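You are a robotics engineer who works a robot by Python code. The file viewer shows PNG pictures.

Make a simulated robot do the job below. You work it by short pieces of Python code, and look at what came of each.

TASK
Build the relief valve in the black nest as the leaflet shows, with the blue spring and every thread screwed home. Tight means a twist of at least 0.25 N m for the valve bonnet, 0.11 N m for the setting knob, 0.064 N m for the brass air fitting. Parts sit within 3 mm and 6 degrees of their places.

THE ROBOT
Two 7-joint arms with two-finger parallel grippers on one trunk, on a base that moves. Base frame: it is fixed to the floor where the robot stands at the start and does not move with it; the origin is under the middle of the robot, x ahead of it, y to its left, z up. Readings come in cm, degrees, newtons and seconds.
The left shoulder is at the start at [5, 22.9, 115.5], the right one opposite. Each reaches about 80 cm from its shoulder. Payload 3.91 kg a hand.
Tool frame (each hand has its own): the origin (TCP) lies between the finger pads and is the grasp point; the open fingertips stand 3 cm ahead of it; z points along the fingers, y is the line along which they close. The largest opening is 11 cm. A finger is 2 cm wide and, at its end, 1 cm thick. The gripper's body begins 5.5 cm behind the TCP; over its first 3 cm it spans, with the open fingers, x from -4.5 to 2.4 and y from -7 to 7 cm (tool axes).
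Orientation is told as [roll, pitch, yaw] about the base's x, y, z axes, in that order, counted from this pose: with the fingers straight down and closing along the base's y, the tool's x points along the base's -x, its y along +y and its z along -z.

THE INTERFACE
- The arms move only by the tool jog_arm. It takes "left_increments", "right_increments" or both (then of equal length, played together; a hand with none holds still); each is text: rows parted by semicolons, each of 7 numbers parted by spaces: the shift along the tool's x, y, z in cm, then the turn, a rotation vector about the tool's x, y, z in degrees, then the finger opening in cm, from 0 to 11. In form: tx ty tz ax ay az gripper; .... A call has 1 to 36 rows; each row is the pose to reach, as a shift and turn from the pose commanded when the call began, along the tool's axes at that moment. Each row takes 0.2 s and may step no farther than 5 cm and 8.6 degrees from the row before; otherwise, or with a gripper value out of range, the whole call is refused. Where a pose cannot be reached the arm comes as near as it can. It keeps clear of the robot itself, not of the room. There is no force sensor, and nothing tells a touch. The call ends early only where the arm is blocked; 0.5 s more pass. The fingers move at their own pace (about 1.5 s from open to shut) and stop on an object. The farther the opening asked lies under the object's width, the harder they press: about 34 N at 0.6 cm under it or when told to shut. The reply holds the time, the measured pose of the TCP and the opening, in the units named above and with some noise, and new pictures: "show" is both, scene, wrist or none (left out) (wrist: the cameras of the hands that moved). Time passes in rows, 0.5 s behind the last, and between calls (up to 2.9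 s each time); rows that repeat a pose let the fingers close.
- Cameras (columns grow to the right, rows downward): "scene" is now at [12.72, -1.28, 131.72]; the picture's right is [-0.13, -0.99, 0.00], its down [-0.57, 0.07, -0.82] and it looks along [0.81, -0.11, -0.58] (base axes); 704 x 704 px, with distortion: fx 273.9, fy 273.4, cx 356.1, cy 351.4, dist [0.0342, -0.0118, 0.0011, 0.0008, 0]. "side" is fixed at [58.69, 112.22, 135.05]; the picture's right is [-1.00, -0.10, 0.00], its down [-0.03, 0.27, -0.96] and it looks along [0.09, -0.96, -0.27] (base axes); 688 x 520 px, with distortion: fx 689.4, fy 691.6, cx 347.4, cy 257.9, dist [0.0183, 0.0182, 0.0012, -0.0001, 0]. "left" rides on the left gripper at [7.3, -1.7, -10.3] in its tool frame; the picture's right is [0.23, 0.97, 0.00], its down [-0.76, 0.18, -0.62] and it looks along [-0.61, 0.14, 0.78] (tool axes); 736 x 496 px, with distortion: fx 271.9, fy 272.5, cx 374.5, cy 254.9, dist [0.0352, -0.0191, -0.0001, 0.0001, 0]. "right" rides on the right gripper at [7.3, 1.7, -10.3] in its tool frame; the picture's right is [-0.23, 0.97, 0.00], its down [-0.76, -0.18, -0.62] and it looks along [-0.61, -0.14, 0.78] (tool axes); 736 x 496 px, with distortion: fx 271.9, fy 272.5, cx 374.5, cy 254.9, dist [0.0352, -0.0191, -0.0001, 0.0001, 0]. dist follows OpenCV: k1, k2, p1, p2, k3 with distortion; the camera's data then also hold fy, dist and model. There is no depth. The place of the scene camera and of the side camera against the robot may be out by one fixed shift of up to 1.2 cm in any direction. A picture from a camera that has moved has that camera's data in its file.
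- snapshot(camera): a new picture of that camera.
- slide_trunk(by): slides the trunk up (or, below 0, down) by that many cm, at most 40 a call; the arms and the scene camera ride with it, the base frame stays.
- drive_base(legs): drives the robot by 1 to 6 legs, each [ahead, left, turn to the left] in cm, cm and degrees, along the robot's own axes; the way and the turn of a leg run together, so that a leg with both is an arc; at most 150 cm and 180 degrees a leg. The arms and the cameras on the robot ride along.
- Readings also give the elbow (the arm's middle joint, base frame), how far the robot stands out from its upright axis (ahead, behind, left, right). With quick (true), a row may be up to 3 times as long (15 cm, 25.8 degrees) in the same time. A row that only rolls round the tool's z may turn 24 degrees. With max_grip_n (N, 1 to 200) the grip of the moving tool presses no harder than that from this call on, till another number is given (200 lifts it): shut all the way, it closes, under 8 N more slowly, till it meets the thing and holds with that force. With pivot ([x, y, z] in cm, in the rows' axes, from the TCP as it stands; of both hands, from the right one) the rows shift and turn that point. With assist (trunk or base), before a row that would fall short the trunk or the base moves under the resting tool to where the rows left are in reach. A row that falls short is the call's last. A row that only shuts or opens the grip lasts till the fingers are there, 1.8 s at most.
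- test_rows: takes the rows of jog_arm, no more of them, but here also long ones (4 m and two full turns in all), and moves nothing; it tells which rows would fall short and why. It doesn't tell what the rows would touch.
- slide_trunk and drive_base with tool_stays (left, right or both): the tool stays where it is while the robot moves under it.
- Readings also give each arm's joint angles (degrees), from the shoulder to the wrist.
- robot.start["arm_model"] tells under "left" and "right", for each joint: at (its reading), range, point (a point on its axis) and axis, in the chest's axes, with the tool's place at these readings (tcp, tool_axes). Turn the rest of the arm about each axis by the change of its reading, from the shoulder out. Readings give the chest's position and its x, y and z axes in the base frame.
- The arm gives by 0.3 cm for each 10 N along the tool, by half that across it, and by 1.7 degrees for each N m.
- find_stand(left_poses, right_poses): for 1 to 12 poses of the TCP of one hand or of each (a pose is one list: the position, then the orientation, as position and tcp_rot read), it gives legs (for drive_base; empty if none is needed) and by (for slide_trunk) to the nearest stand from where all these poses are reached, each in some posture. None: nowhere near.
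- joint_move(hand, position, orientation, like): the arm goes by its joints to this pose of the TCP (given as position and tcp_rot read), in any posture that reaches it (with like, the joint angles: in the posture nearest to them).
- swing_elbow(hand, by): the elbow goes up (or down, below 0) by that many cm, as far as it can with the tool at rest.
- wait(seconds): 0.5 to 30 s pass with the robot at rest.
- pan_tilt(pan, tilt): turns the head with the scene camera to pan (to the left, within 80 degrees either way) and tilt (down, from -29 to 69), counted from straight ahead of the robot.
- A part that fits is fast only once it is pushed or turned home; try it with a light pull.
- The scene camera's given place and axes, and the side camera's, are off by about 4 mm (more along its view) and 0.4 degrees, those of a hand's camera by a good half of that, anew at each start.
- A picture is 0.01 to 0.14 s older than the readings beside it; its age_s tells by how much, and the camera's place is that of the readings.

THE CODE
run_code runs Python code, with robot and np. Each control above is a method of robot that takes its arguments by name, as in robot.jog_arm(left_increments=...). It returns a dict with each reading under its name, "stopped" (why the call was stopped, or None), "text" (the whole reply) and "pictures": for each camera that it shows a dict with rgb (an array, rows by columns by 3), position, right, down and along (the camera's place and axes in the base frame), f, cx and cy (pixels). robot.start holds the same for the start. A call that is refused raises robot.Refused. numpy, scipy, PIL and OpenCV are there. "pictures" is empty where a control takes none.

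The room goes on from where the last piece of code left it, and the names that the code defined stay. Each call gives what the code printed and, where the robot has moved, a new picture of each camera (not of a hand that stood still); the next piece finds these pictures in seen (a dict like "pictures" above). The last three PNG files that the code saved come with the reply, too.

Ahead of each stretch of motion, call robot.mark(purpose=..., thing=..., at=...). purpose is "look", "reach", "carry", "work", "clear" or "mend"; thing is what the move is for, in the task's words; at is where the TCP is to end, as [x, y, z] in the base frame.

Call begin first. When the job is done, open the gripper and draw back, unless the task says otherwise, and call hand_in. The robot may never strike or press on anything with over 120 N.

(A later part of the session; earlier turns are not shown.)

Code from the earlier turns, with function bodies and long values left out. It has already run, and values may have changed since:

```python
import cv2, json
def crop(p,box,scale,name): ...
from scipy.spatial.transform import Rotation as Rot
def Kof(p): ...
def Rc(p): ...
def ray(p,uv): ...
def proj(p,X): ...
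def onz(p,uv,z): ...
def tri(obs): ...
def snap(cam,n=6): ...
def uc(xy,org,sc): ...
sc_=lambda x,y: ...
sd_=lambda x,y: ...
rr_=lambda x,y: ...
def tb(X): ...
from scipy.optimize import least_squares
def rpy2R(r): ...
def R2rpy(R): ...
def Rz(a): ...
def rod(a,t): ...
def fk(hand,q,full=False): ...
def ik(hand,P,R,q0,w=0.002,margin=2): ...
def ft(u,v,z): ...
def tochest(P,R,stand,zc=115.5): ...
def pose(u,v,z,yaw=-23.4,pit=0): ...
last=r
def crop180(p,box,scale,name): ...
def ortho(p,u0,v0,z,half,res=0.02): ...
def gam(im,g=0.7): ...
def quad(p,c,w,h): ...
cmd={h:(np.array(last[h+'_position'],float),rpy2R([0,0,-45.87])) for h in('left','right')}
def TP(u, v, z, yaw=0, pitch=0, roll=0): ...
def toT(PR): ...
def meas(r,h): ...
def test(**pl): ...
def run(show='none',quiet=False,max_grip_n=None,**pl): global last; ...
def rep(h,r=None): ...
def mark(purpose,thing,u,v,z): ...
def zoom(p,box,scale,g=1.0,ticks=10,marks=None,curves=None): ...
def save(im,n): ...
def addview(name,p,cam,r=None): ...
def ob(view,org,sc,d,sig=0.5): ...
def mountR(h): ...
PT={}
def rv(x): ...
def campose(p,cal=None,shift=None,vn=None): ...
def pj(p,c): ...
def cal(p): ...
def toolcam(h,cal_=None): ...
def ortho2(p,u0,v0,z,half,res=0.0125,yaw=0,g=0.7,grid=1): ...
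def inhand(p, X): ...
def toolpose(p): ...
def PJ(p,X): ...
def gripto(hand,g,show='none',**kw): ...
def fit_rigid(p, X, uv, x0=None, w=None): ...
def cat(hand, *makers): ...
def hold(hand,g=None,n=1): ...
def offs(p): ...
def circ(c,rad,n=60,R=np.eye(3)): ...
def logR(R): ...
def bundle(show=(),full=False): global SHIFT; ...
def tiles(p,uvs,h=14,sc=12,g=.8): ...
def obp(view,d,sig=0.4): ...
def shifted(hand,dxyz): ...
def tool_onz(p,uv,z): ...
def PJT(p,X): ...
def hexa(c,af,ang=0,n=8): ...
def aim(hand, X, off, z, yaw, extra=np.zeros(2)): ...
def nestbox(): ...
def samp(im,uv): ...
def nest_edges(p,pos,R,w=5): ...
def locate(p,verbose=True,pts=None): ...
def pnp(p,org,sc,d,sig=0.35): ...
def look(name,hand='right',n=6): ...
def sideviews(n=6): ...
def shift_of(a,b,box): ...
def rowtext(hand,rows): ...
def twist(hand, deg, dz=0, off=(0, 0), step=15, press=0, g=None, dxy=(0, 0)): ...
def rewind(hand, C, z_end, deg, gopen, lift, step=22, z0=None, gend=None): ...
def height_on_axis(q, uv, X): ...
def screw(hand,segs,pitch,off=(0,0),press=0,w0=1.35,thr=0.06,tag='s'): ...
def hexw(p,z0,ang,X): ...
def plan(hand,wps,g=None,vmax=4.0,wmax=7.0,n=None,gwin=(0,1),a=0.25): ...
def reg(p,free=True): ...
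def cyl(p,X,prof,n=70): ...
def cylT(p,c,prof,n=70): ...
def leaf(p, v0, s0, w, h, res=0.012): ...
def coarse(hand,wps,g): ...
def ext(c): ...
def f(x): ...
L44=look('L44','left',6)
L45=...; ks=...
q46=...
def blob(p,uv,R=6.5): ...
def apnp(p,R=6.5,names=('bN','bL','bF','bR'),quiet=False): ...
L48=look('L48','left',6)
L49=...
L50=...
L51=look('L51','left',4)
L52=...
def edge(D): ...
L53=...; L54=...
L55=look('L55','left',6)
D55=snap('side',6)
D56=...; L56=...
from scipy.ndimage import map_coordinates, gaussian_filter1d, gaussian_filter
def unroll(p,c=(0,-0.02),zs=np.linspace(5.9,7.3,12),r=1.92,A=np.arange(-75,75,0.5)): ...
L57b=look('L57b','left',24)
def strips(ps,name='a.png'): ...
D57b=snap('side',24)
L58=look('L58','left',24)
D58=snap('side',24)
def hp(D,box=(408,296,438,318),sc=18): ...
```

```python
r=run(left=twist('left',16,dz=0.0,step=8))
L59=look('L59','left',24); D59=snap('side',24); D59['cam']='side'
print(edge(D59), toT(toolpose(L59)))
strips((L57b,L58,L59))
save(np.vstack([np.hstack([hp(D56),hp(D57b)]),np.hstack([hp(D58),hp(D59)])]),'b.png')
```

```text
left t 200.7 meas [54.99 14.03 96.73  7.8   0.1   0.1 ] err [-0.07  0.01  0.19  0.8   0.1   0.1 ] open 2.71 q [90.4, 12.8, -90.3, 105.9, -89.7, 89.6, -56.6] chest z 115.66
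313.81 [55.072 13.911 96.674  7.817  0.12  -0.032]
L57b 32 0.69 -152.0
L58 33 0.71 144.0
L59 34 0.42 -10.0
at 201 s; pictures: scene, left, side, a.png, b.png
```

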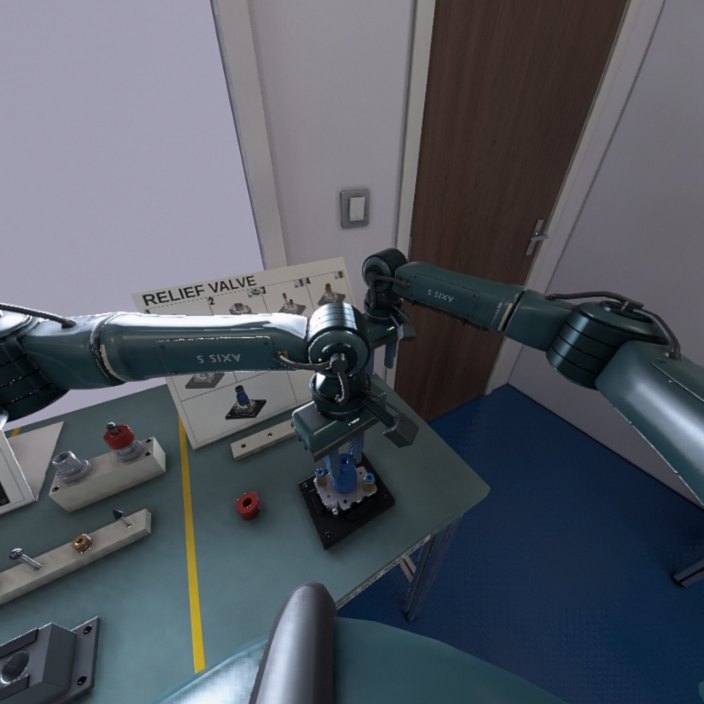

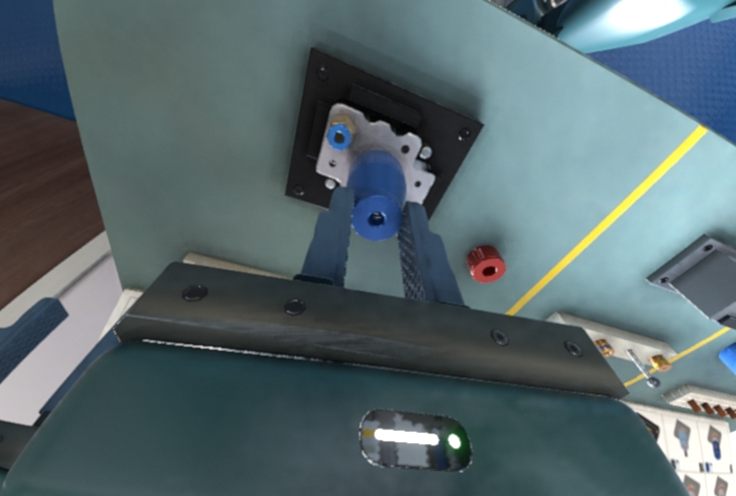

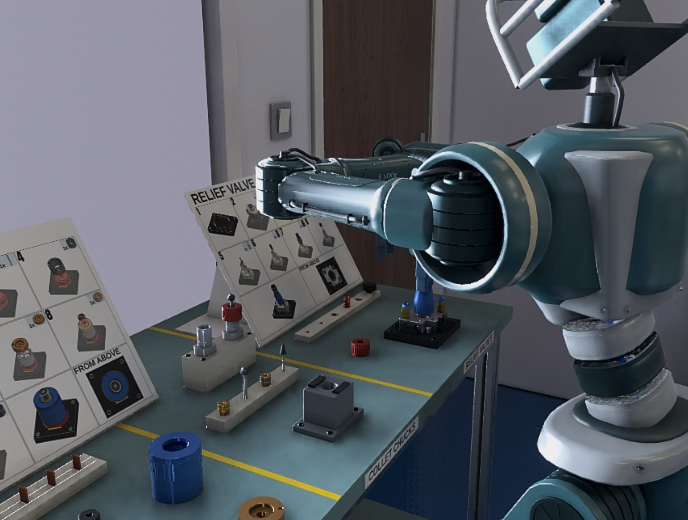

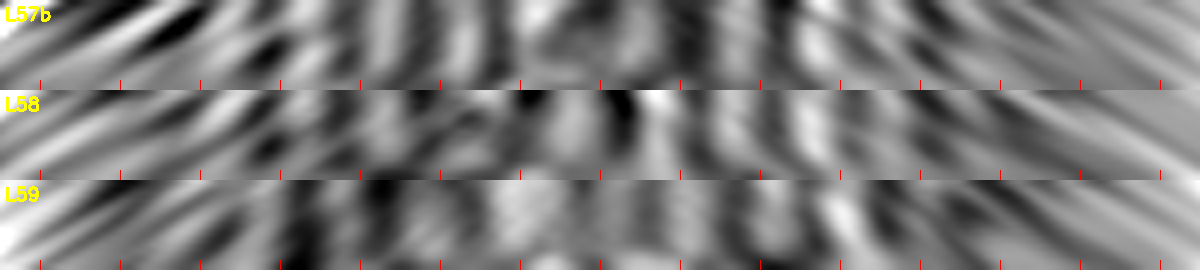

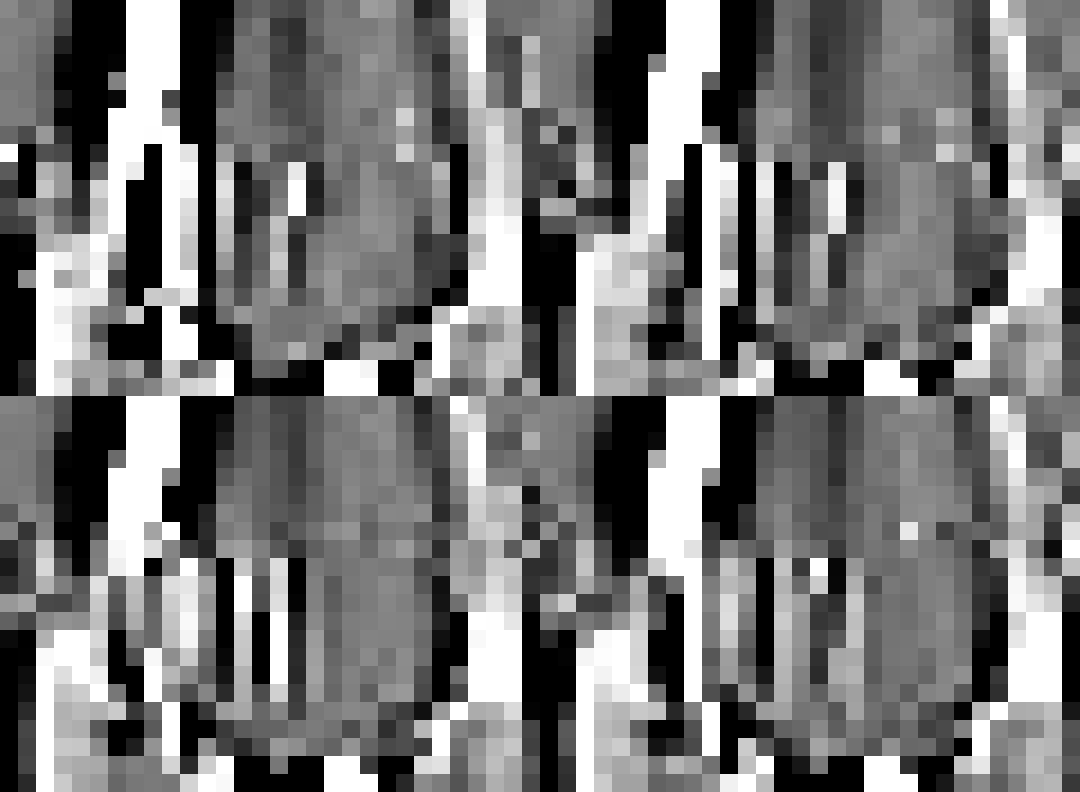

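```python
mark('clear','valve bonnet',59,37,101)
r=gripto('left',3.9)
L60=look('L60','left',12); print(toT(toolpose(L60)))
qq=apnp(L60); print('   axis in hand',inhand(qq,PT['bT']).round(3))
tgt=[ft(55.18,14.08,z) for z in (88.3,94.4,97)]
for pos in [(59,37,101),(60,36,103),(62,36,102)]:
    for yaw in (-20,-30,-40,-50):
        P,R=TP(*pos,yaw); print(pos,yaw,[PJT(L60,[(X-P)@R])[0].round().tolist() for X in tgt])
K=PT['knob']
for p,n in ((L57b,'a.png'),(L54,'b.png')):
    u=PJ(p,K)[0]; save(zoom(p,(u[0]-40,u[1]-40,u[0]+70,u[1]+40),9,g=0.55,curves=cyl(p,K,[(87.85,1.45),(86.7,1.45)])),n)
```

```text
left t 201.3 meas [55.04 14.   96.61  7.1   0.   -0.2 ] err [-0.02 -0.02  0.07  0.1   0.   -0.2 ] open 3.93 q [90.3, 12.8, -90.4, 106.2, -89.8, 89.5, -57.0] chest z 115.66
[55.027 14.073 96.536  7.21   0.009 -0.083]
{'bN': [403.0, 150.5], 'bL': [416.3, 185.0], 'bR': [330.1, 165.8]}
pnp res [-0.1 -0.1  0.1 -0.1  0.1  0.3] tool [54.965 14.161 96.495  7.206  0.01  -0.141] vs cmd [-0.095  0.141 -0.045  0.206  0.01  -0.141]
   axis in hand [-0.201 -0.089  6.309]
(59, 37, 101) -20 [[86.0, 138.0], [12.0, 168.0], [-28.0, 187.0]]
(59, 37, 101) -30 [[117.0, 185.0], [56.0, 222.0], [22.0, 243.0]]
(59, 37, 101) -40 [[149.0, 223.0], [101.0, 264.0], [74.0, 287.0]]
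(59, 37, 101) -50 [[182.0, 253.0], [144.0, 296.0], [124.0, 320.0]]
(60, 36, 103) -20 [[107.0, 117.0], [40.0, 139.0], [3.0, 154.0]]
(60, 36, 103) -30 [[132.0, 163.0], [76.0, 193.0], [45.0, 211.0]]
(60, 36, 103) -40 [[160.0, 201.0], [115.0, 236.0], [90.0, 255.0]]
(60, 36, 103) -50 [[189.0, 232.0], [153.0, 269.0], [133.0, 290.0]]
(62, 36, 102) -20 [[79.0, 92.0], [2.0, 112.0], [-37.0, 127.0]]
(62, 36, 102) -30 [[105.0, 145.0], [38.0, 174.0], [2.0, 192.0]]
(62, 36, 102) -40 [[134.0, 189.0], [80.0, 224.0], [50.0, 244.0]]
(62, 36, 102) -50 [[165.0, 224.0], [122.0, 263.0], [98.0, 285.0]]
at 201 s; pictures: scene, left, side, a.png, b.png
```

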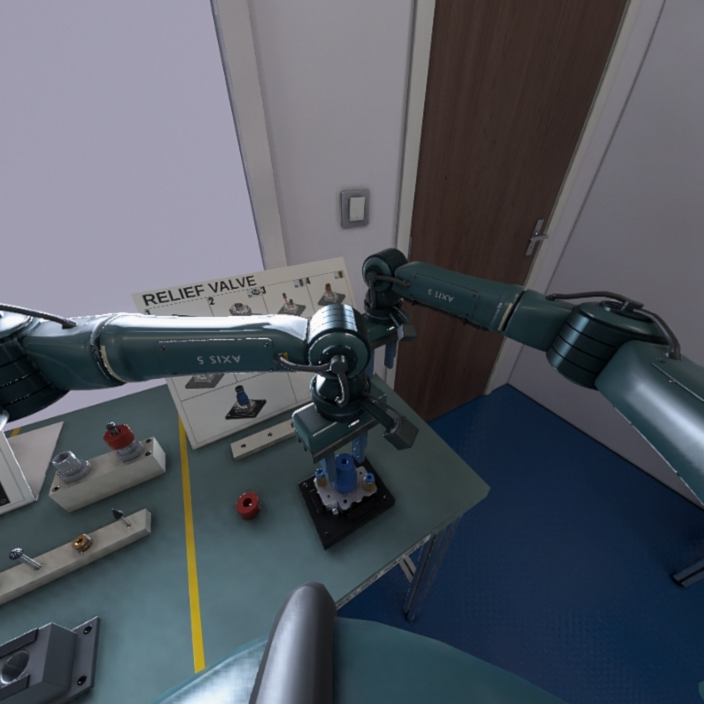

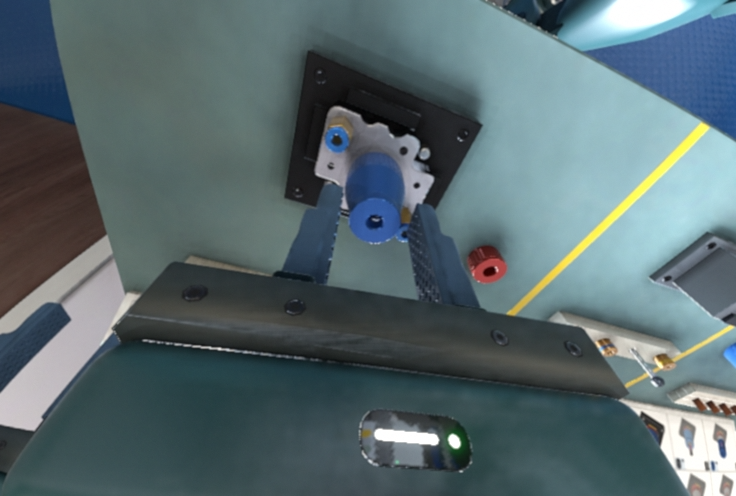

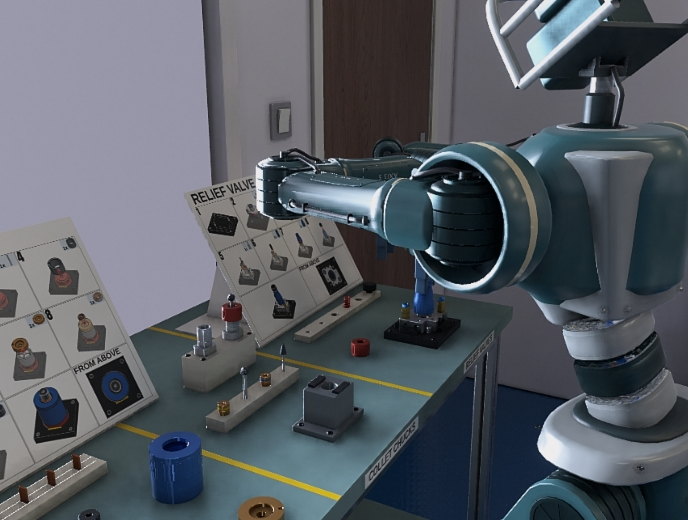

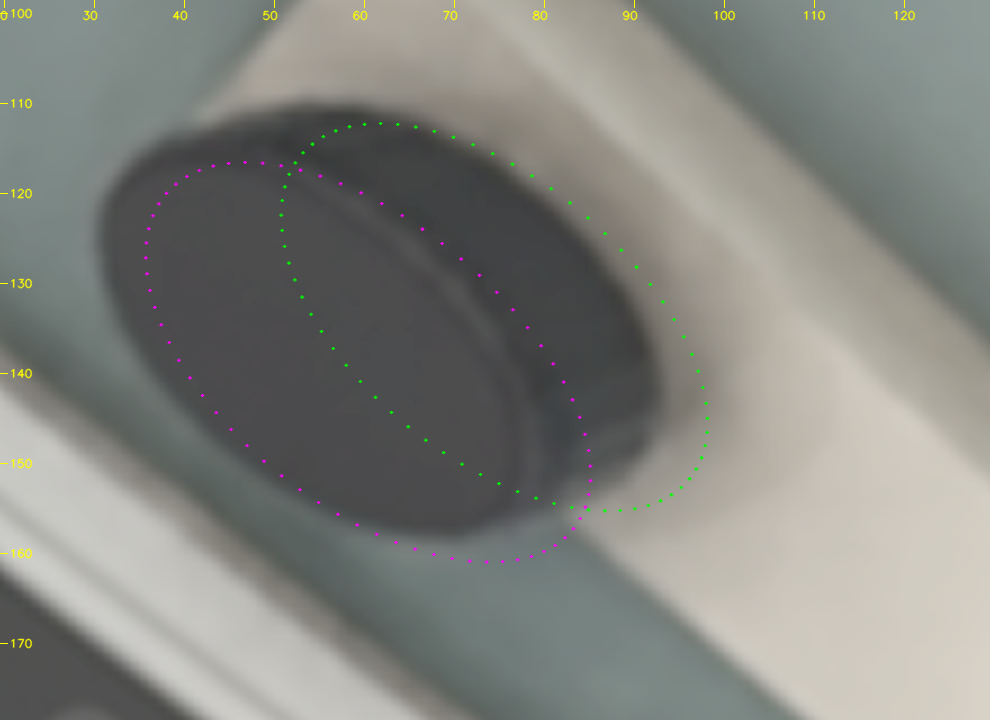

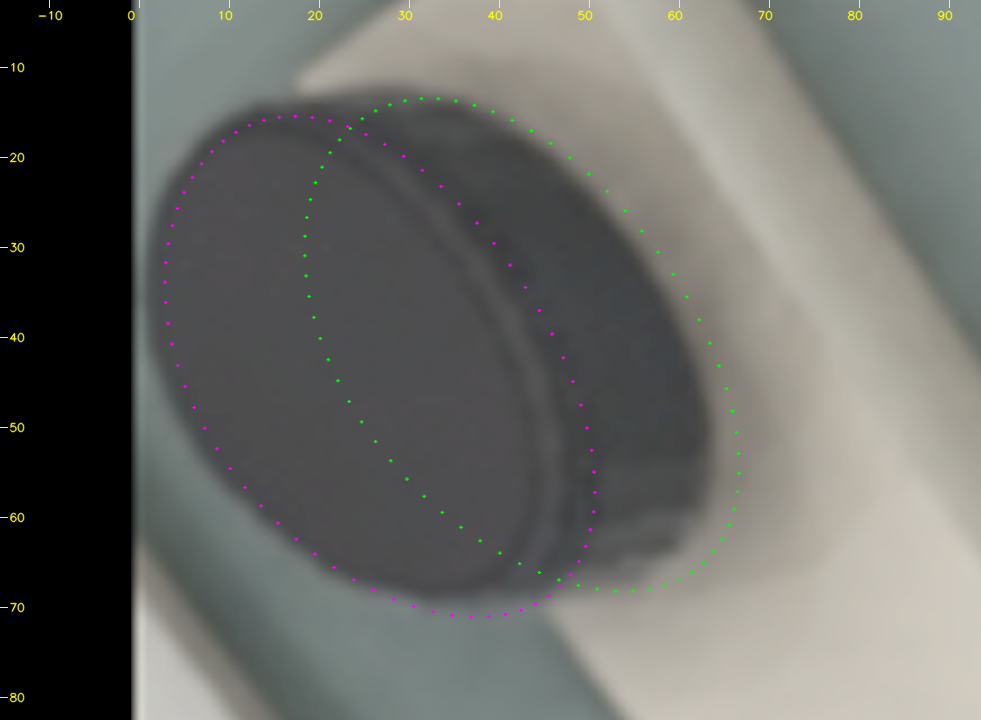

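```python
q=toT(cmd['left'])
mark('clear','valve bonnet',59,38,101)
pl=plan('left',[(q[0],q[1],98.6,7),(q[0]+0.6,q[1]+4,100.6,0),(59,38,101,-35)],g=6.0,vmax=3.2,gwin=(0.2,0.9))
t=test(left=pl)
if 'every row' in t['text']:
    r=run(left=pl)
    k=tb(PT['knob'])
    mark('reach','setting knob',k[0]+0.08,k[1]-0.02,89.9)
    pl=plan('right',[(72.3,0.9,93.8,6),(k[0]+0.08,k[1]-0.02,91.5,5)],g=4.2,vmax=1.6)
    t=test(right=pl)
    if 'every row' in t['text']:
        r=run(right=pl)
        R61=look('R61','right',8); L61,D61=sideviews()
        zt=toT(toolpose(R61))[2]; print(toT(toolpose(R61)))
        save(zoom(R61,(315,155,430,255),8,g=0.6,curves=cylT(R61,(0,0),[(zt-87.87,1.45),(zt-86.75,1.45)])),'a.png')
        save(zoom(L61,(20,130,200,300),5,g=0.8,curves=cyl(L61,PT['bT'],[(94.4,1.4),(88.85,1.93)])),'b.png')
        save(zoom(D61,(395,265,455,335),12,g=0.8,curves=cyl(D61,PT['bT'],[(94.4,1.4),(88.85,1.93)])),'c.png')
```

```text
every row is in reach
left t 203.9 meas [ 58.98  38.05 101.01 -34.9   -0.4   -0.3 ] err [-0.02  0.05  0.01  0.1  -0.4  -0.3 ] open 6.0 q [91.5, 63.5, -81.3, 137.8, -82.2, 95.8, -117.7] chest z 115.79
every row is in reach
right t 205.5 meas [72.44  1.78 91.55  5.2   0.    0.1 ] err [-0.16  0.03  0.05  0.2   0.    0.1 ] open 4.28 q [80.9, 13.0, -83.9, 61.3, -99.6, 89.3, -159.7] chest z 115.8
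[72.514  1.711 91.518  5.115  0.08   0.068]
at 206 s; pictures: scene, right, left, side, a.png, b.png, c.png
```

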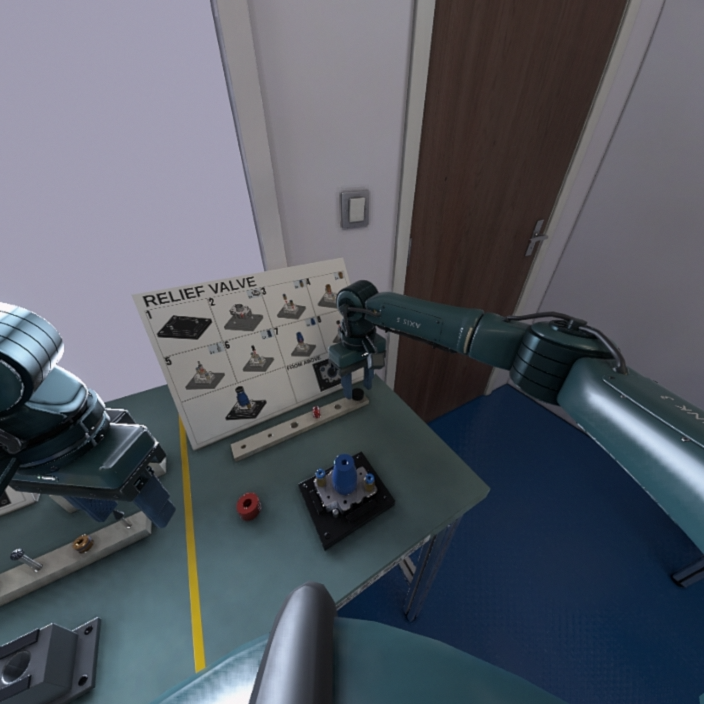

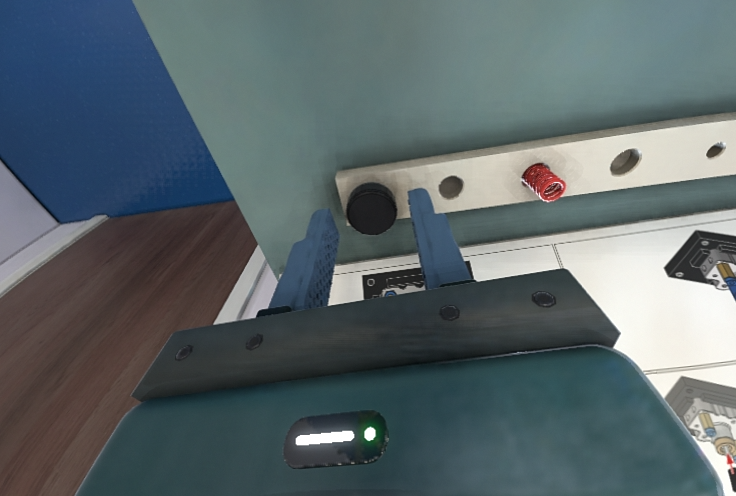

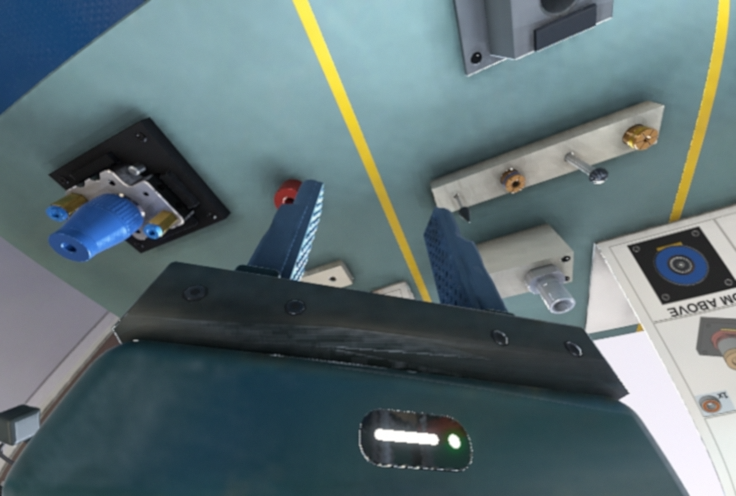

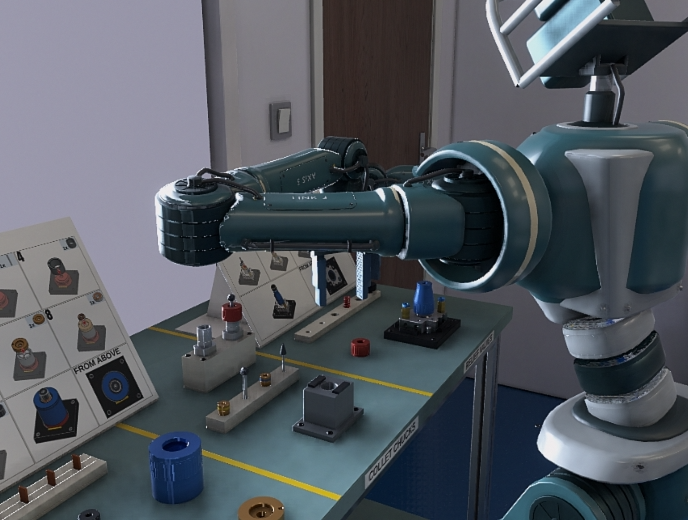

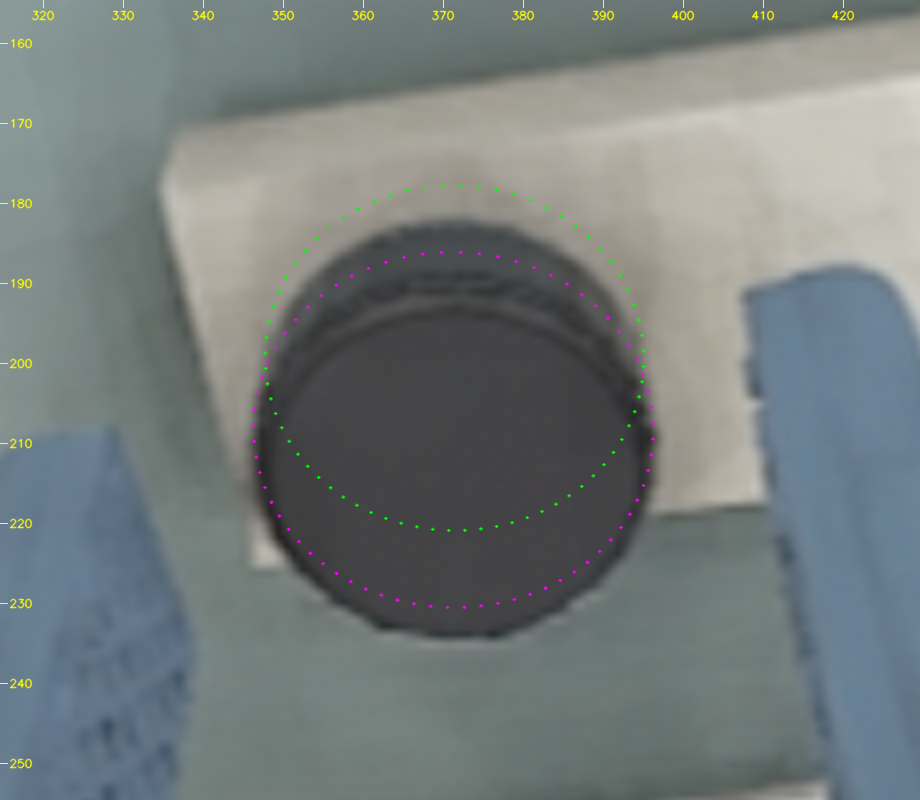

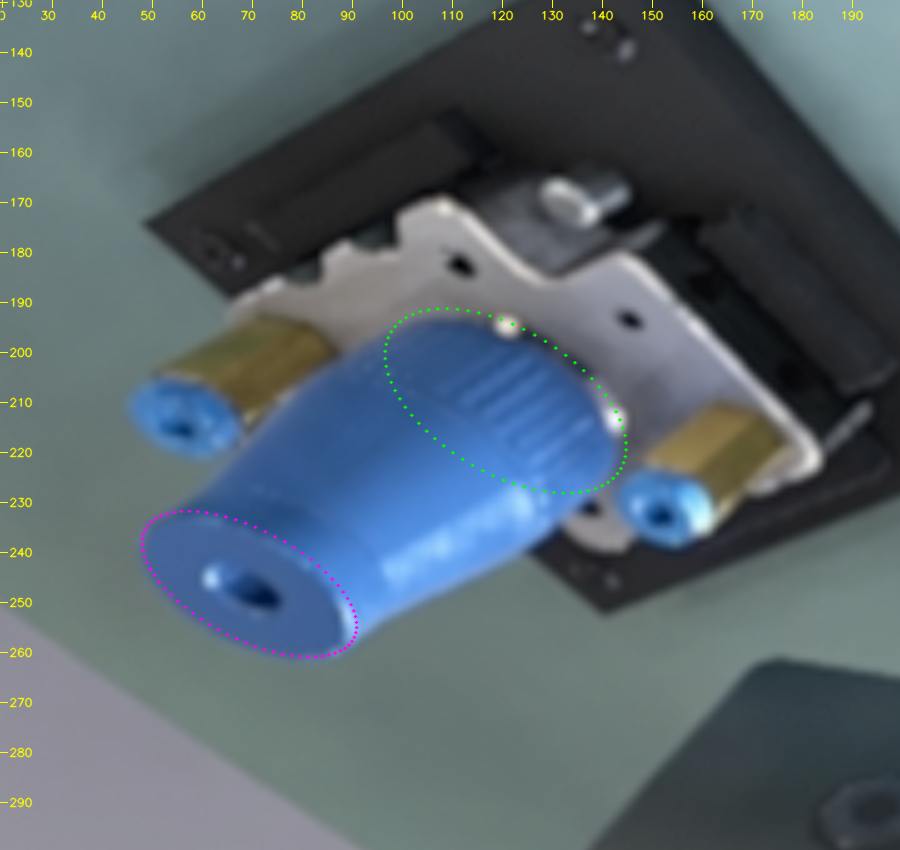

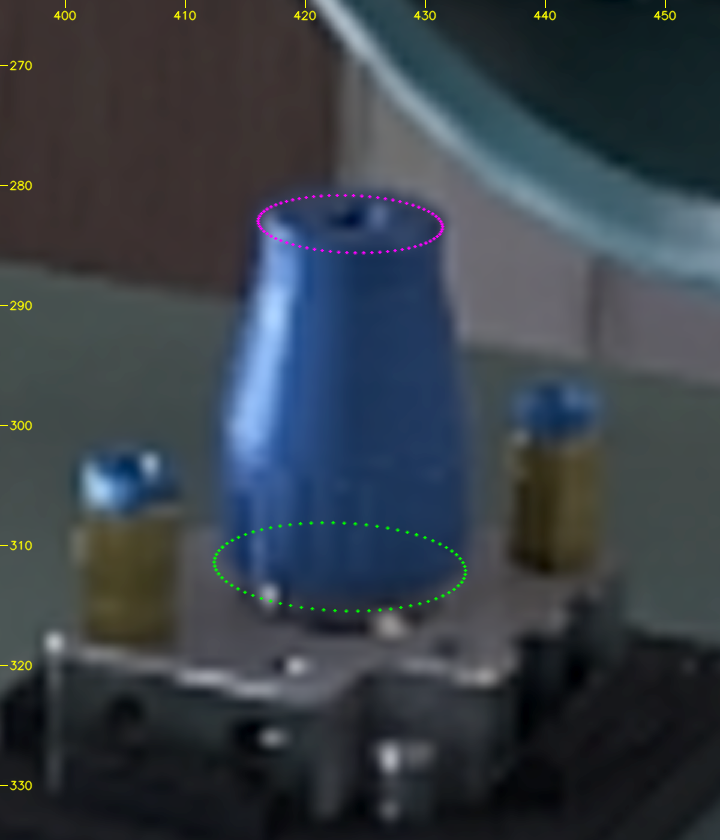

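```python
q57=pnp(L57b,(262,20),4.5,dict(nFR=(37,459),nNR=(630,34),nNL=(921,797),bF=(350,695),bN=(680,689),bR=(386,522),fAt=(552,475),pinF=(293,583)))
q58=pnp(L58,(262,20),4.5,dict(nFR=(53,670),nNR=(376,40),nNL=(994,615),bL=(679,785),bN=(670,622),bR=(333,589),fAt=(425,490),pinF=(290,677)))
q50=apnp(L50); q55=apnp(L55,names=('bN','bL'))
def contour(p,K):
    u=PJ(p,K)[0]; x0,y0=int(u[0]-45),int(u[1]-42); x0=max(x0,0);y0=max(y0,0)
    g=p['rgbf'][y0:y0+84,x0:x0+95].mean(2); G=cv2.resize(g,None,fx=4,fy=4,interpolation=cv2.INTER_CUBIC)
    c=((u-[x0,y0])*4).astype(int); v=np.median(G[c[1]-20:c[1]+20,c[0]-20:c[0]+20])
    m=(G<v+32).astype(np.uint8); n,lab=cv2.connectedComponents(m); mm=(lab==lab[c[1],c[0]]).astype(np.uint8)
    cs,_=cv2.findContours(mm,cv2.RETR_EXTERNAL,cv2.CHAIN_APPROX_NONE); C=max(cs,key=len)[::6,0].astype(float)
    return (C-1.5)/4+[x0,y0]
views=[R61,q57,q58,q46,q50,q55]
CS=[contour(p,PT['knob']) for p in views]
def rims(x,n=80):
    Rk=Rot.from_rotvec(np.radians([x[5],x[6],0])).as_matrix(); c0=ft(x[0],x[1],x[2]); a=np.linspace(0,2*np.pi,n,endpoint=False)
    return np.vstack([c0+np.c_[r*np.cos(a),r*np.sin(a),np.full(n,-h)]@Rk.T for h,r in ((0,x[4]-0.1),(0.1,x[4]),(x[3]-0.1,x[4]),(x[3],x[4]-0.1))])
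def f(x):
    out=[]
    for i,(p,C) in enumerate(zip(views,CS)):
        H=cv2.convexHull((PJ(p,rims(x))+x[7+2*i:9+2*i]).astype(np.float32))
        out+= [cv2.pointPolygonTest(H,(float(a),float(b)),True)/np.sqrt(len(C)/15)/0.4 for a,b in C]
    return np.r_[out,x[7:]/0.9]
s=least_squares(f,np.r_[72.7,1.75,87.9,1.2,1.45,0,0,np.zeros(12)],loss='soft_l1',diff_step=None,x_scale=1.0,jac=lambda x:np.array([(f(x+e*2e-3)-f(x-e*2e-3))/4e-3 for e in np.eye(len(x))]).T)
print(s.x.round(2),s.cost); kx=s.x
ims=[]
for i,(p,C) in enumerate(zip(views,CS)):
    u=PJ(p,PT['knob'])[0]; ims.append(zoom(p,(int(u[0])-40,int(u[1])-36,int(u[0])+45,int(u[1])+36),4.5,g=0.55,ticks=0,curves=[C,PJ(p,rims(kx,40))+kx[7+2*i:9+2*i]]))
save(np.vstack([np.hstack(ims[:3]),np.hstack(ims[3:])]),'a.png')
```

```text
pnp res [-0.7 -0.   0.  -0.4 -0.1 -0.4  0.6  0.7 -0.1 -0.   0.3  0.6 -0.6  0.8  1.  -1.1] tool [55.121 14.02  96.676 47.993  0.163 -0.174] vs cmd [ 0.061  0.     0.136 -0.007  0.163 -0.174]
pnp res [-0.2 -0.4 -0.5  0.   0.1 -0.2  0.3 -0.2  0.1  0.1  0.5  1.1 -0.8  1.   0.3 -0.8] tool [55.099 14.044 96.642 23.991  0.035 -0.29 ] vs cmd [ 0.039  0.024  0.102  0.991  0.035 -0.29 ]
{'bN': [339.4, 171.9], 'bL': [349.0, 134.0], 'bF': [411.4, 172.3]}
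pnp res [ 0.2  0.1 -0.2 -0.1  0.   0. ] tool [  55.241   14.13    96.949 -129.907    0.132    0.105] vs cmd [ 0.131  0.1   -0.031  0.093  0.132  0.105]
{'bN': [342.5, 154.2], 'bL': [370.8, 124.0]}
pnp res [ 0.1  0.1 -0.1 -0.1] tool [  55.17    14.021   96.631 -102.087    0.029    0.113] vs cmd [ 0.12   0.011  0.036 -0.087  0.029  0.113]
[74.44 -0.28 85.78  1.44  1.83  4.27 -3.73 23.61 -7.69  9.   24.11  9.49 28.81  0.54 -0.13  1.09 -0.08  1.42  1.9 ] 2639.8799781505777
at 206 s; pictures: a.png
```

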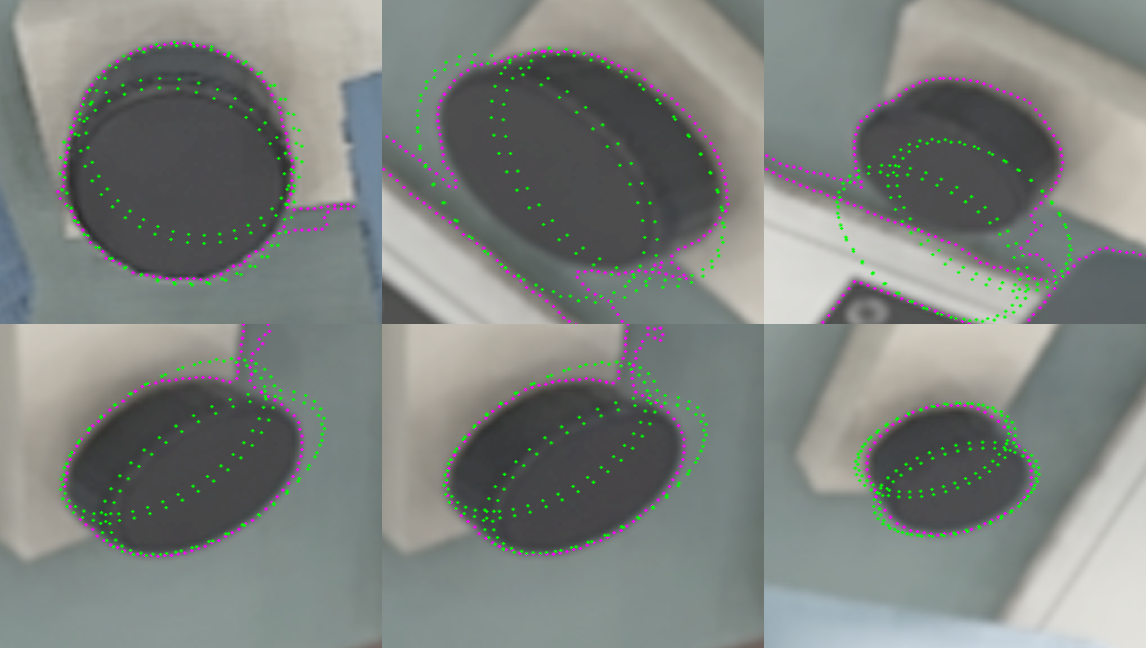

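```python
def contour(p,K,th=17):
    u=PJ(p,K)[0]; x0,y0=int(u[0]-45),int(u[1]-42); x0=max(x0,0);y0=max(y0,0)
    g=p['rgbf'][y0:y0+84,x0:x0+95,1]; G=cv2.resize(g,None,fx=4,fy=4,interpolation=cv2.INTER_CUBIC)
    c=((u-[x0,y0])*4).astype(int); v=np.median(G[c[1]-20:c[1]+20,c[0]-20:c[0]+20])
    m=cv2.morphologyEx((G<v+th).astype(np.uint8),cv2.MORPH_OPEN,cv2.getStructuringElement(cv2.MORPH_ELLIPSE,(31,31))); n,lab=cv2.connectedComponents(m); mm=(lab==lab[c[1],c[0]]).astype(np.uint8)
    cs,_=cv2.findContours(mm,cv2.RETR_EXTERNAL,cv2.CHAIN_APPROX_NONE); C=max(cs,key=len)[::6,0].astype(float)
    return (C-1.5)/4+[x0,y0]
CS=[contour(p,PT['knob']) for p in views]
s=least_squares(f,np.r_[72.7,1.75,87.9,1.2,1.45,0,0,np.zeros(12)],loss='soft_l1',jac=lambda x:np.array([(f(x+e*2e-3)-f(x-e*2e-3))/4e-3 for e in np.eye(len(x))]).T)
print(s.x.round(2),s.cost); kx=s.x
ims=[]
for i,(p,C) in enumerate(zip(views,CS)):
    u=PJ(p,PT['knob'])[0]; ims.append(zoom(p,(int(u[0])-40,int(u[1])-36,int(u[0])+45,int(u[1])+36),4.5,g=0.55,ticks=0,curves=[C,PJ(p,rims(kx,40))+kx[7+2*i:9+2*i]]))
save(np.vstack([np.hstack(ims[:3]),np.hstack(ims[3:])]),'a.png')
Kt=onz(cal(R61),PJ(R61,ft(*kx[:3]))[0]+kx[7:9],kx[2]); print(tb(Kt),inhand(R61,Kt))
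```

```text
[72.7   1.72 87.99  1.26  1.43 -3.01 -4.17 -0.48  0.29 -0.2   0.24  0.11  0.22  0.46 -1.12  0.04 -1.26 -0.34 -0.79] 39.898674856692324
[72.711  1.687 87.989] [-0.198 -0.045  3.529]
at 206 s; pictures: a.png
```

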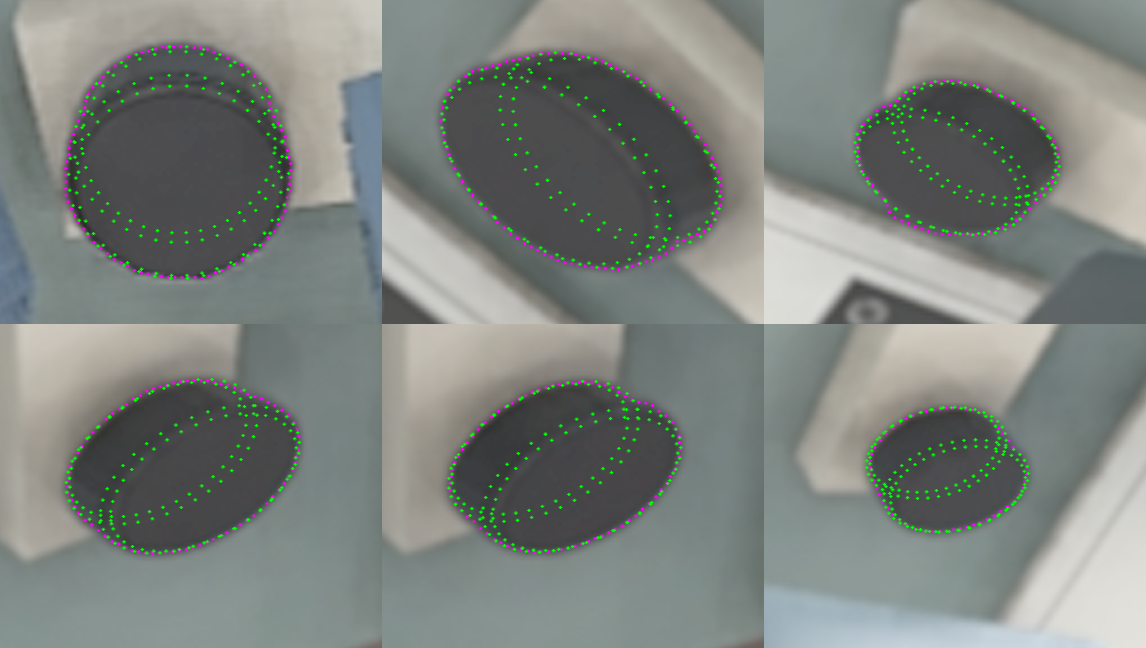

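```python
w=shifted('right',[-0.19,-0.03,0])
mark('reach','setting knob',w[0],w[1],89.95)
pl=cat('right',lambda:plan('right',[(w[0],w[1],89.95,5)],g=3.8,vmax=0.6),lambda:hold('right',3.8),lambda:hold('right',0.0))
r=run(right=pl,max_grip_n=18)
R62=look('R62','right',12)
zt=toT(toolpose(R62))[2]; print(toT(toolpose(R62)))
save(zoom(R62,(315,165,430,265),8,g=0.55,curves=cylT(R62,(0,0),[(zt-87.9,1.46),(zt-86.75,1.46)])),'a.png')
```

```text
right t 207.6 meas [72.9   1.68 90.01  5.2   0.    0.1 ] err [ 0.11 -0.05  0.06  0.2   0.    0.1 ] open 2.85 q [79.6, 12.1, -84.5, 59.4, -100.3, 87.6, -160.7] chest z 115.8
[72.823  1.765 89.898  5.16   0.005  0.049]
at 208 s; pictures: scene, right, side, a.png
```

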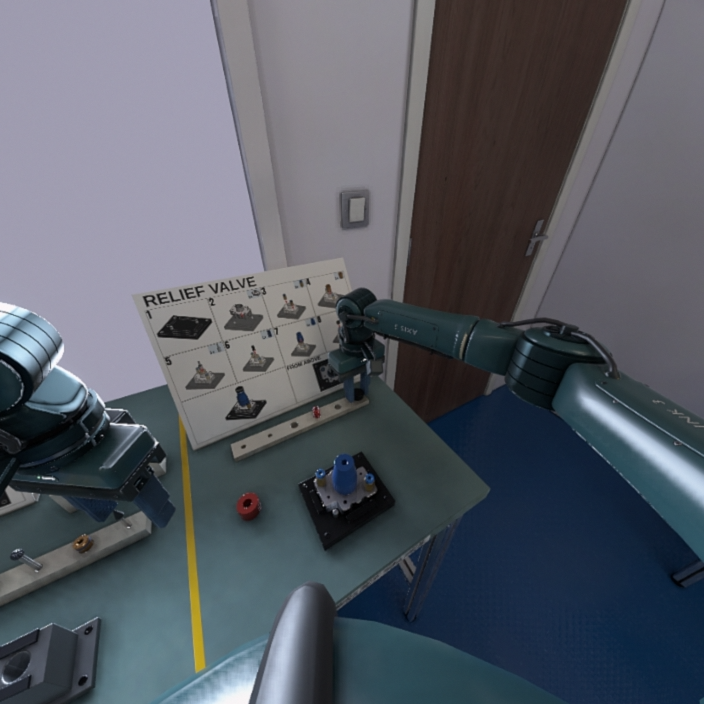

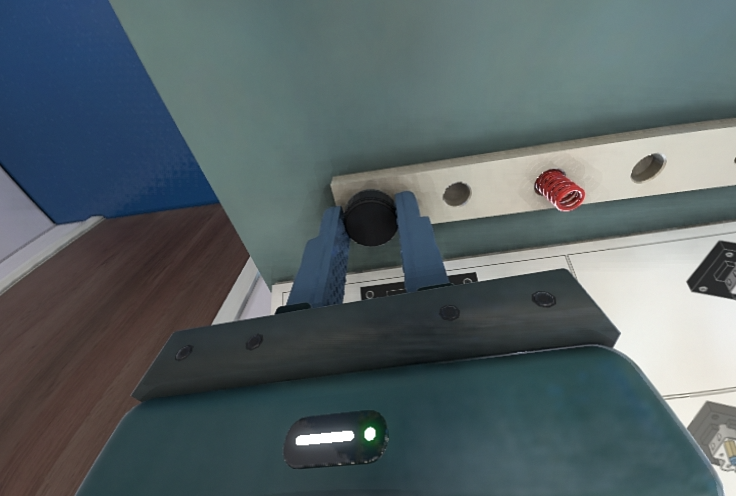

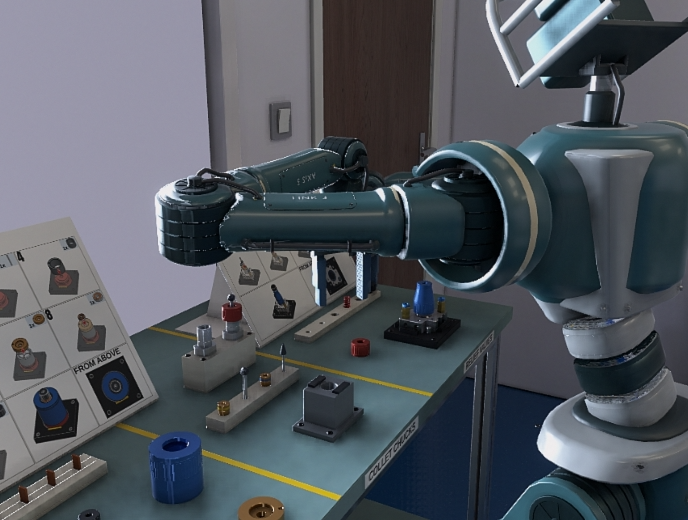

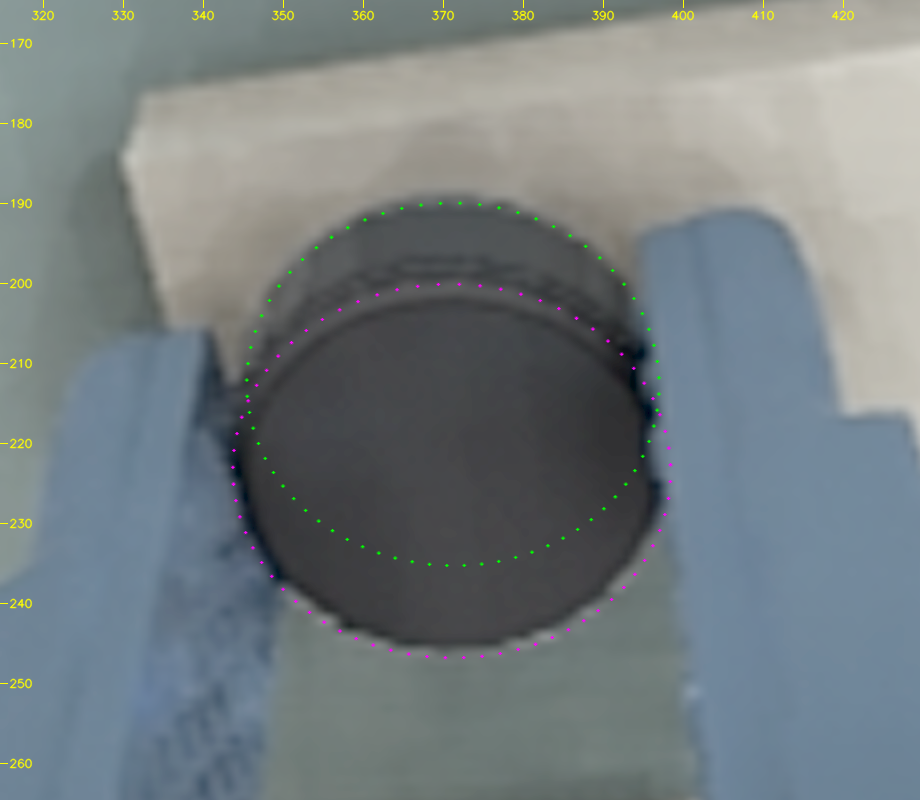

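```python
q=toT(cmd['right']); c=tb(PT['bT'])
mark('carry','setting knob',c[0],c[1],98.4)
pl=plan('right',[(q[0],q[1],92.3,5),(q[0]-1.5,q[1]+1.0,96.8,10),(c[0]+5,c[1]-3.4,101.2,39),(c[0]+0.4,c[1]-0.25,101.0,51.5),(c[0],c[1],100.2,53)],vmax=2.4)
print(len(pl['rows']))
t=test(right=pl)
if 'every row' in t['text']:
    r=run(right=pl)
    R63=look('R63','right',8); L63,D63=sideviews(10)
    U=np.array([PJ(R63,PT[k])[0] for k in ks])
    save(zoom(R63,(270,40,480,250),4.5,g=0.7,marks=U),'a.png')
    save(zoom(L63,(0,200,130,310),8,g=0.7,curves=cyl(L63,PT['bT'],[(94.45,1.4),(94.45,0.45)])),'b.png')
    save(zoom(D63,(400,250,450,300),16,g=0.7,curves=cyl(D63,PT['bT'],[(94.45,1.4)])),'c.png')
```

```text
15
every row is in reach
right t 211.1 meas [ 55.17  14.14 100.22  52.9    0.2    0.2 ] err [-0.01  0.06  0.02 -0.1   0.2   0.2 ] open 2.85 q [88.0, 20.5, -82.4, 111.7, -88.9, 97.2, -164.2] chest z 116.16
at 211 s; pictures: scene, right, side, a.png, b.png, c.png
```

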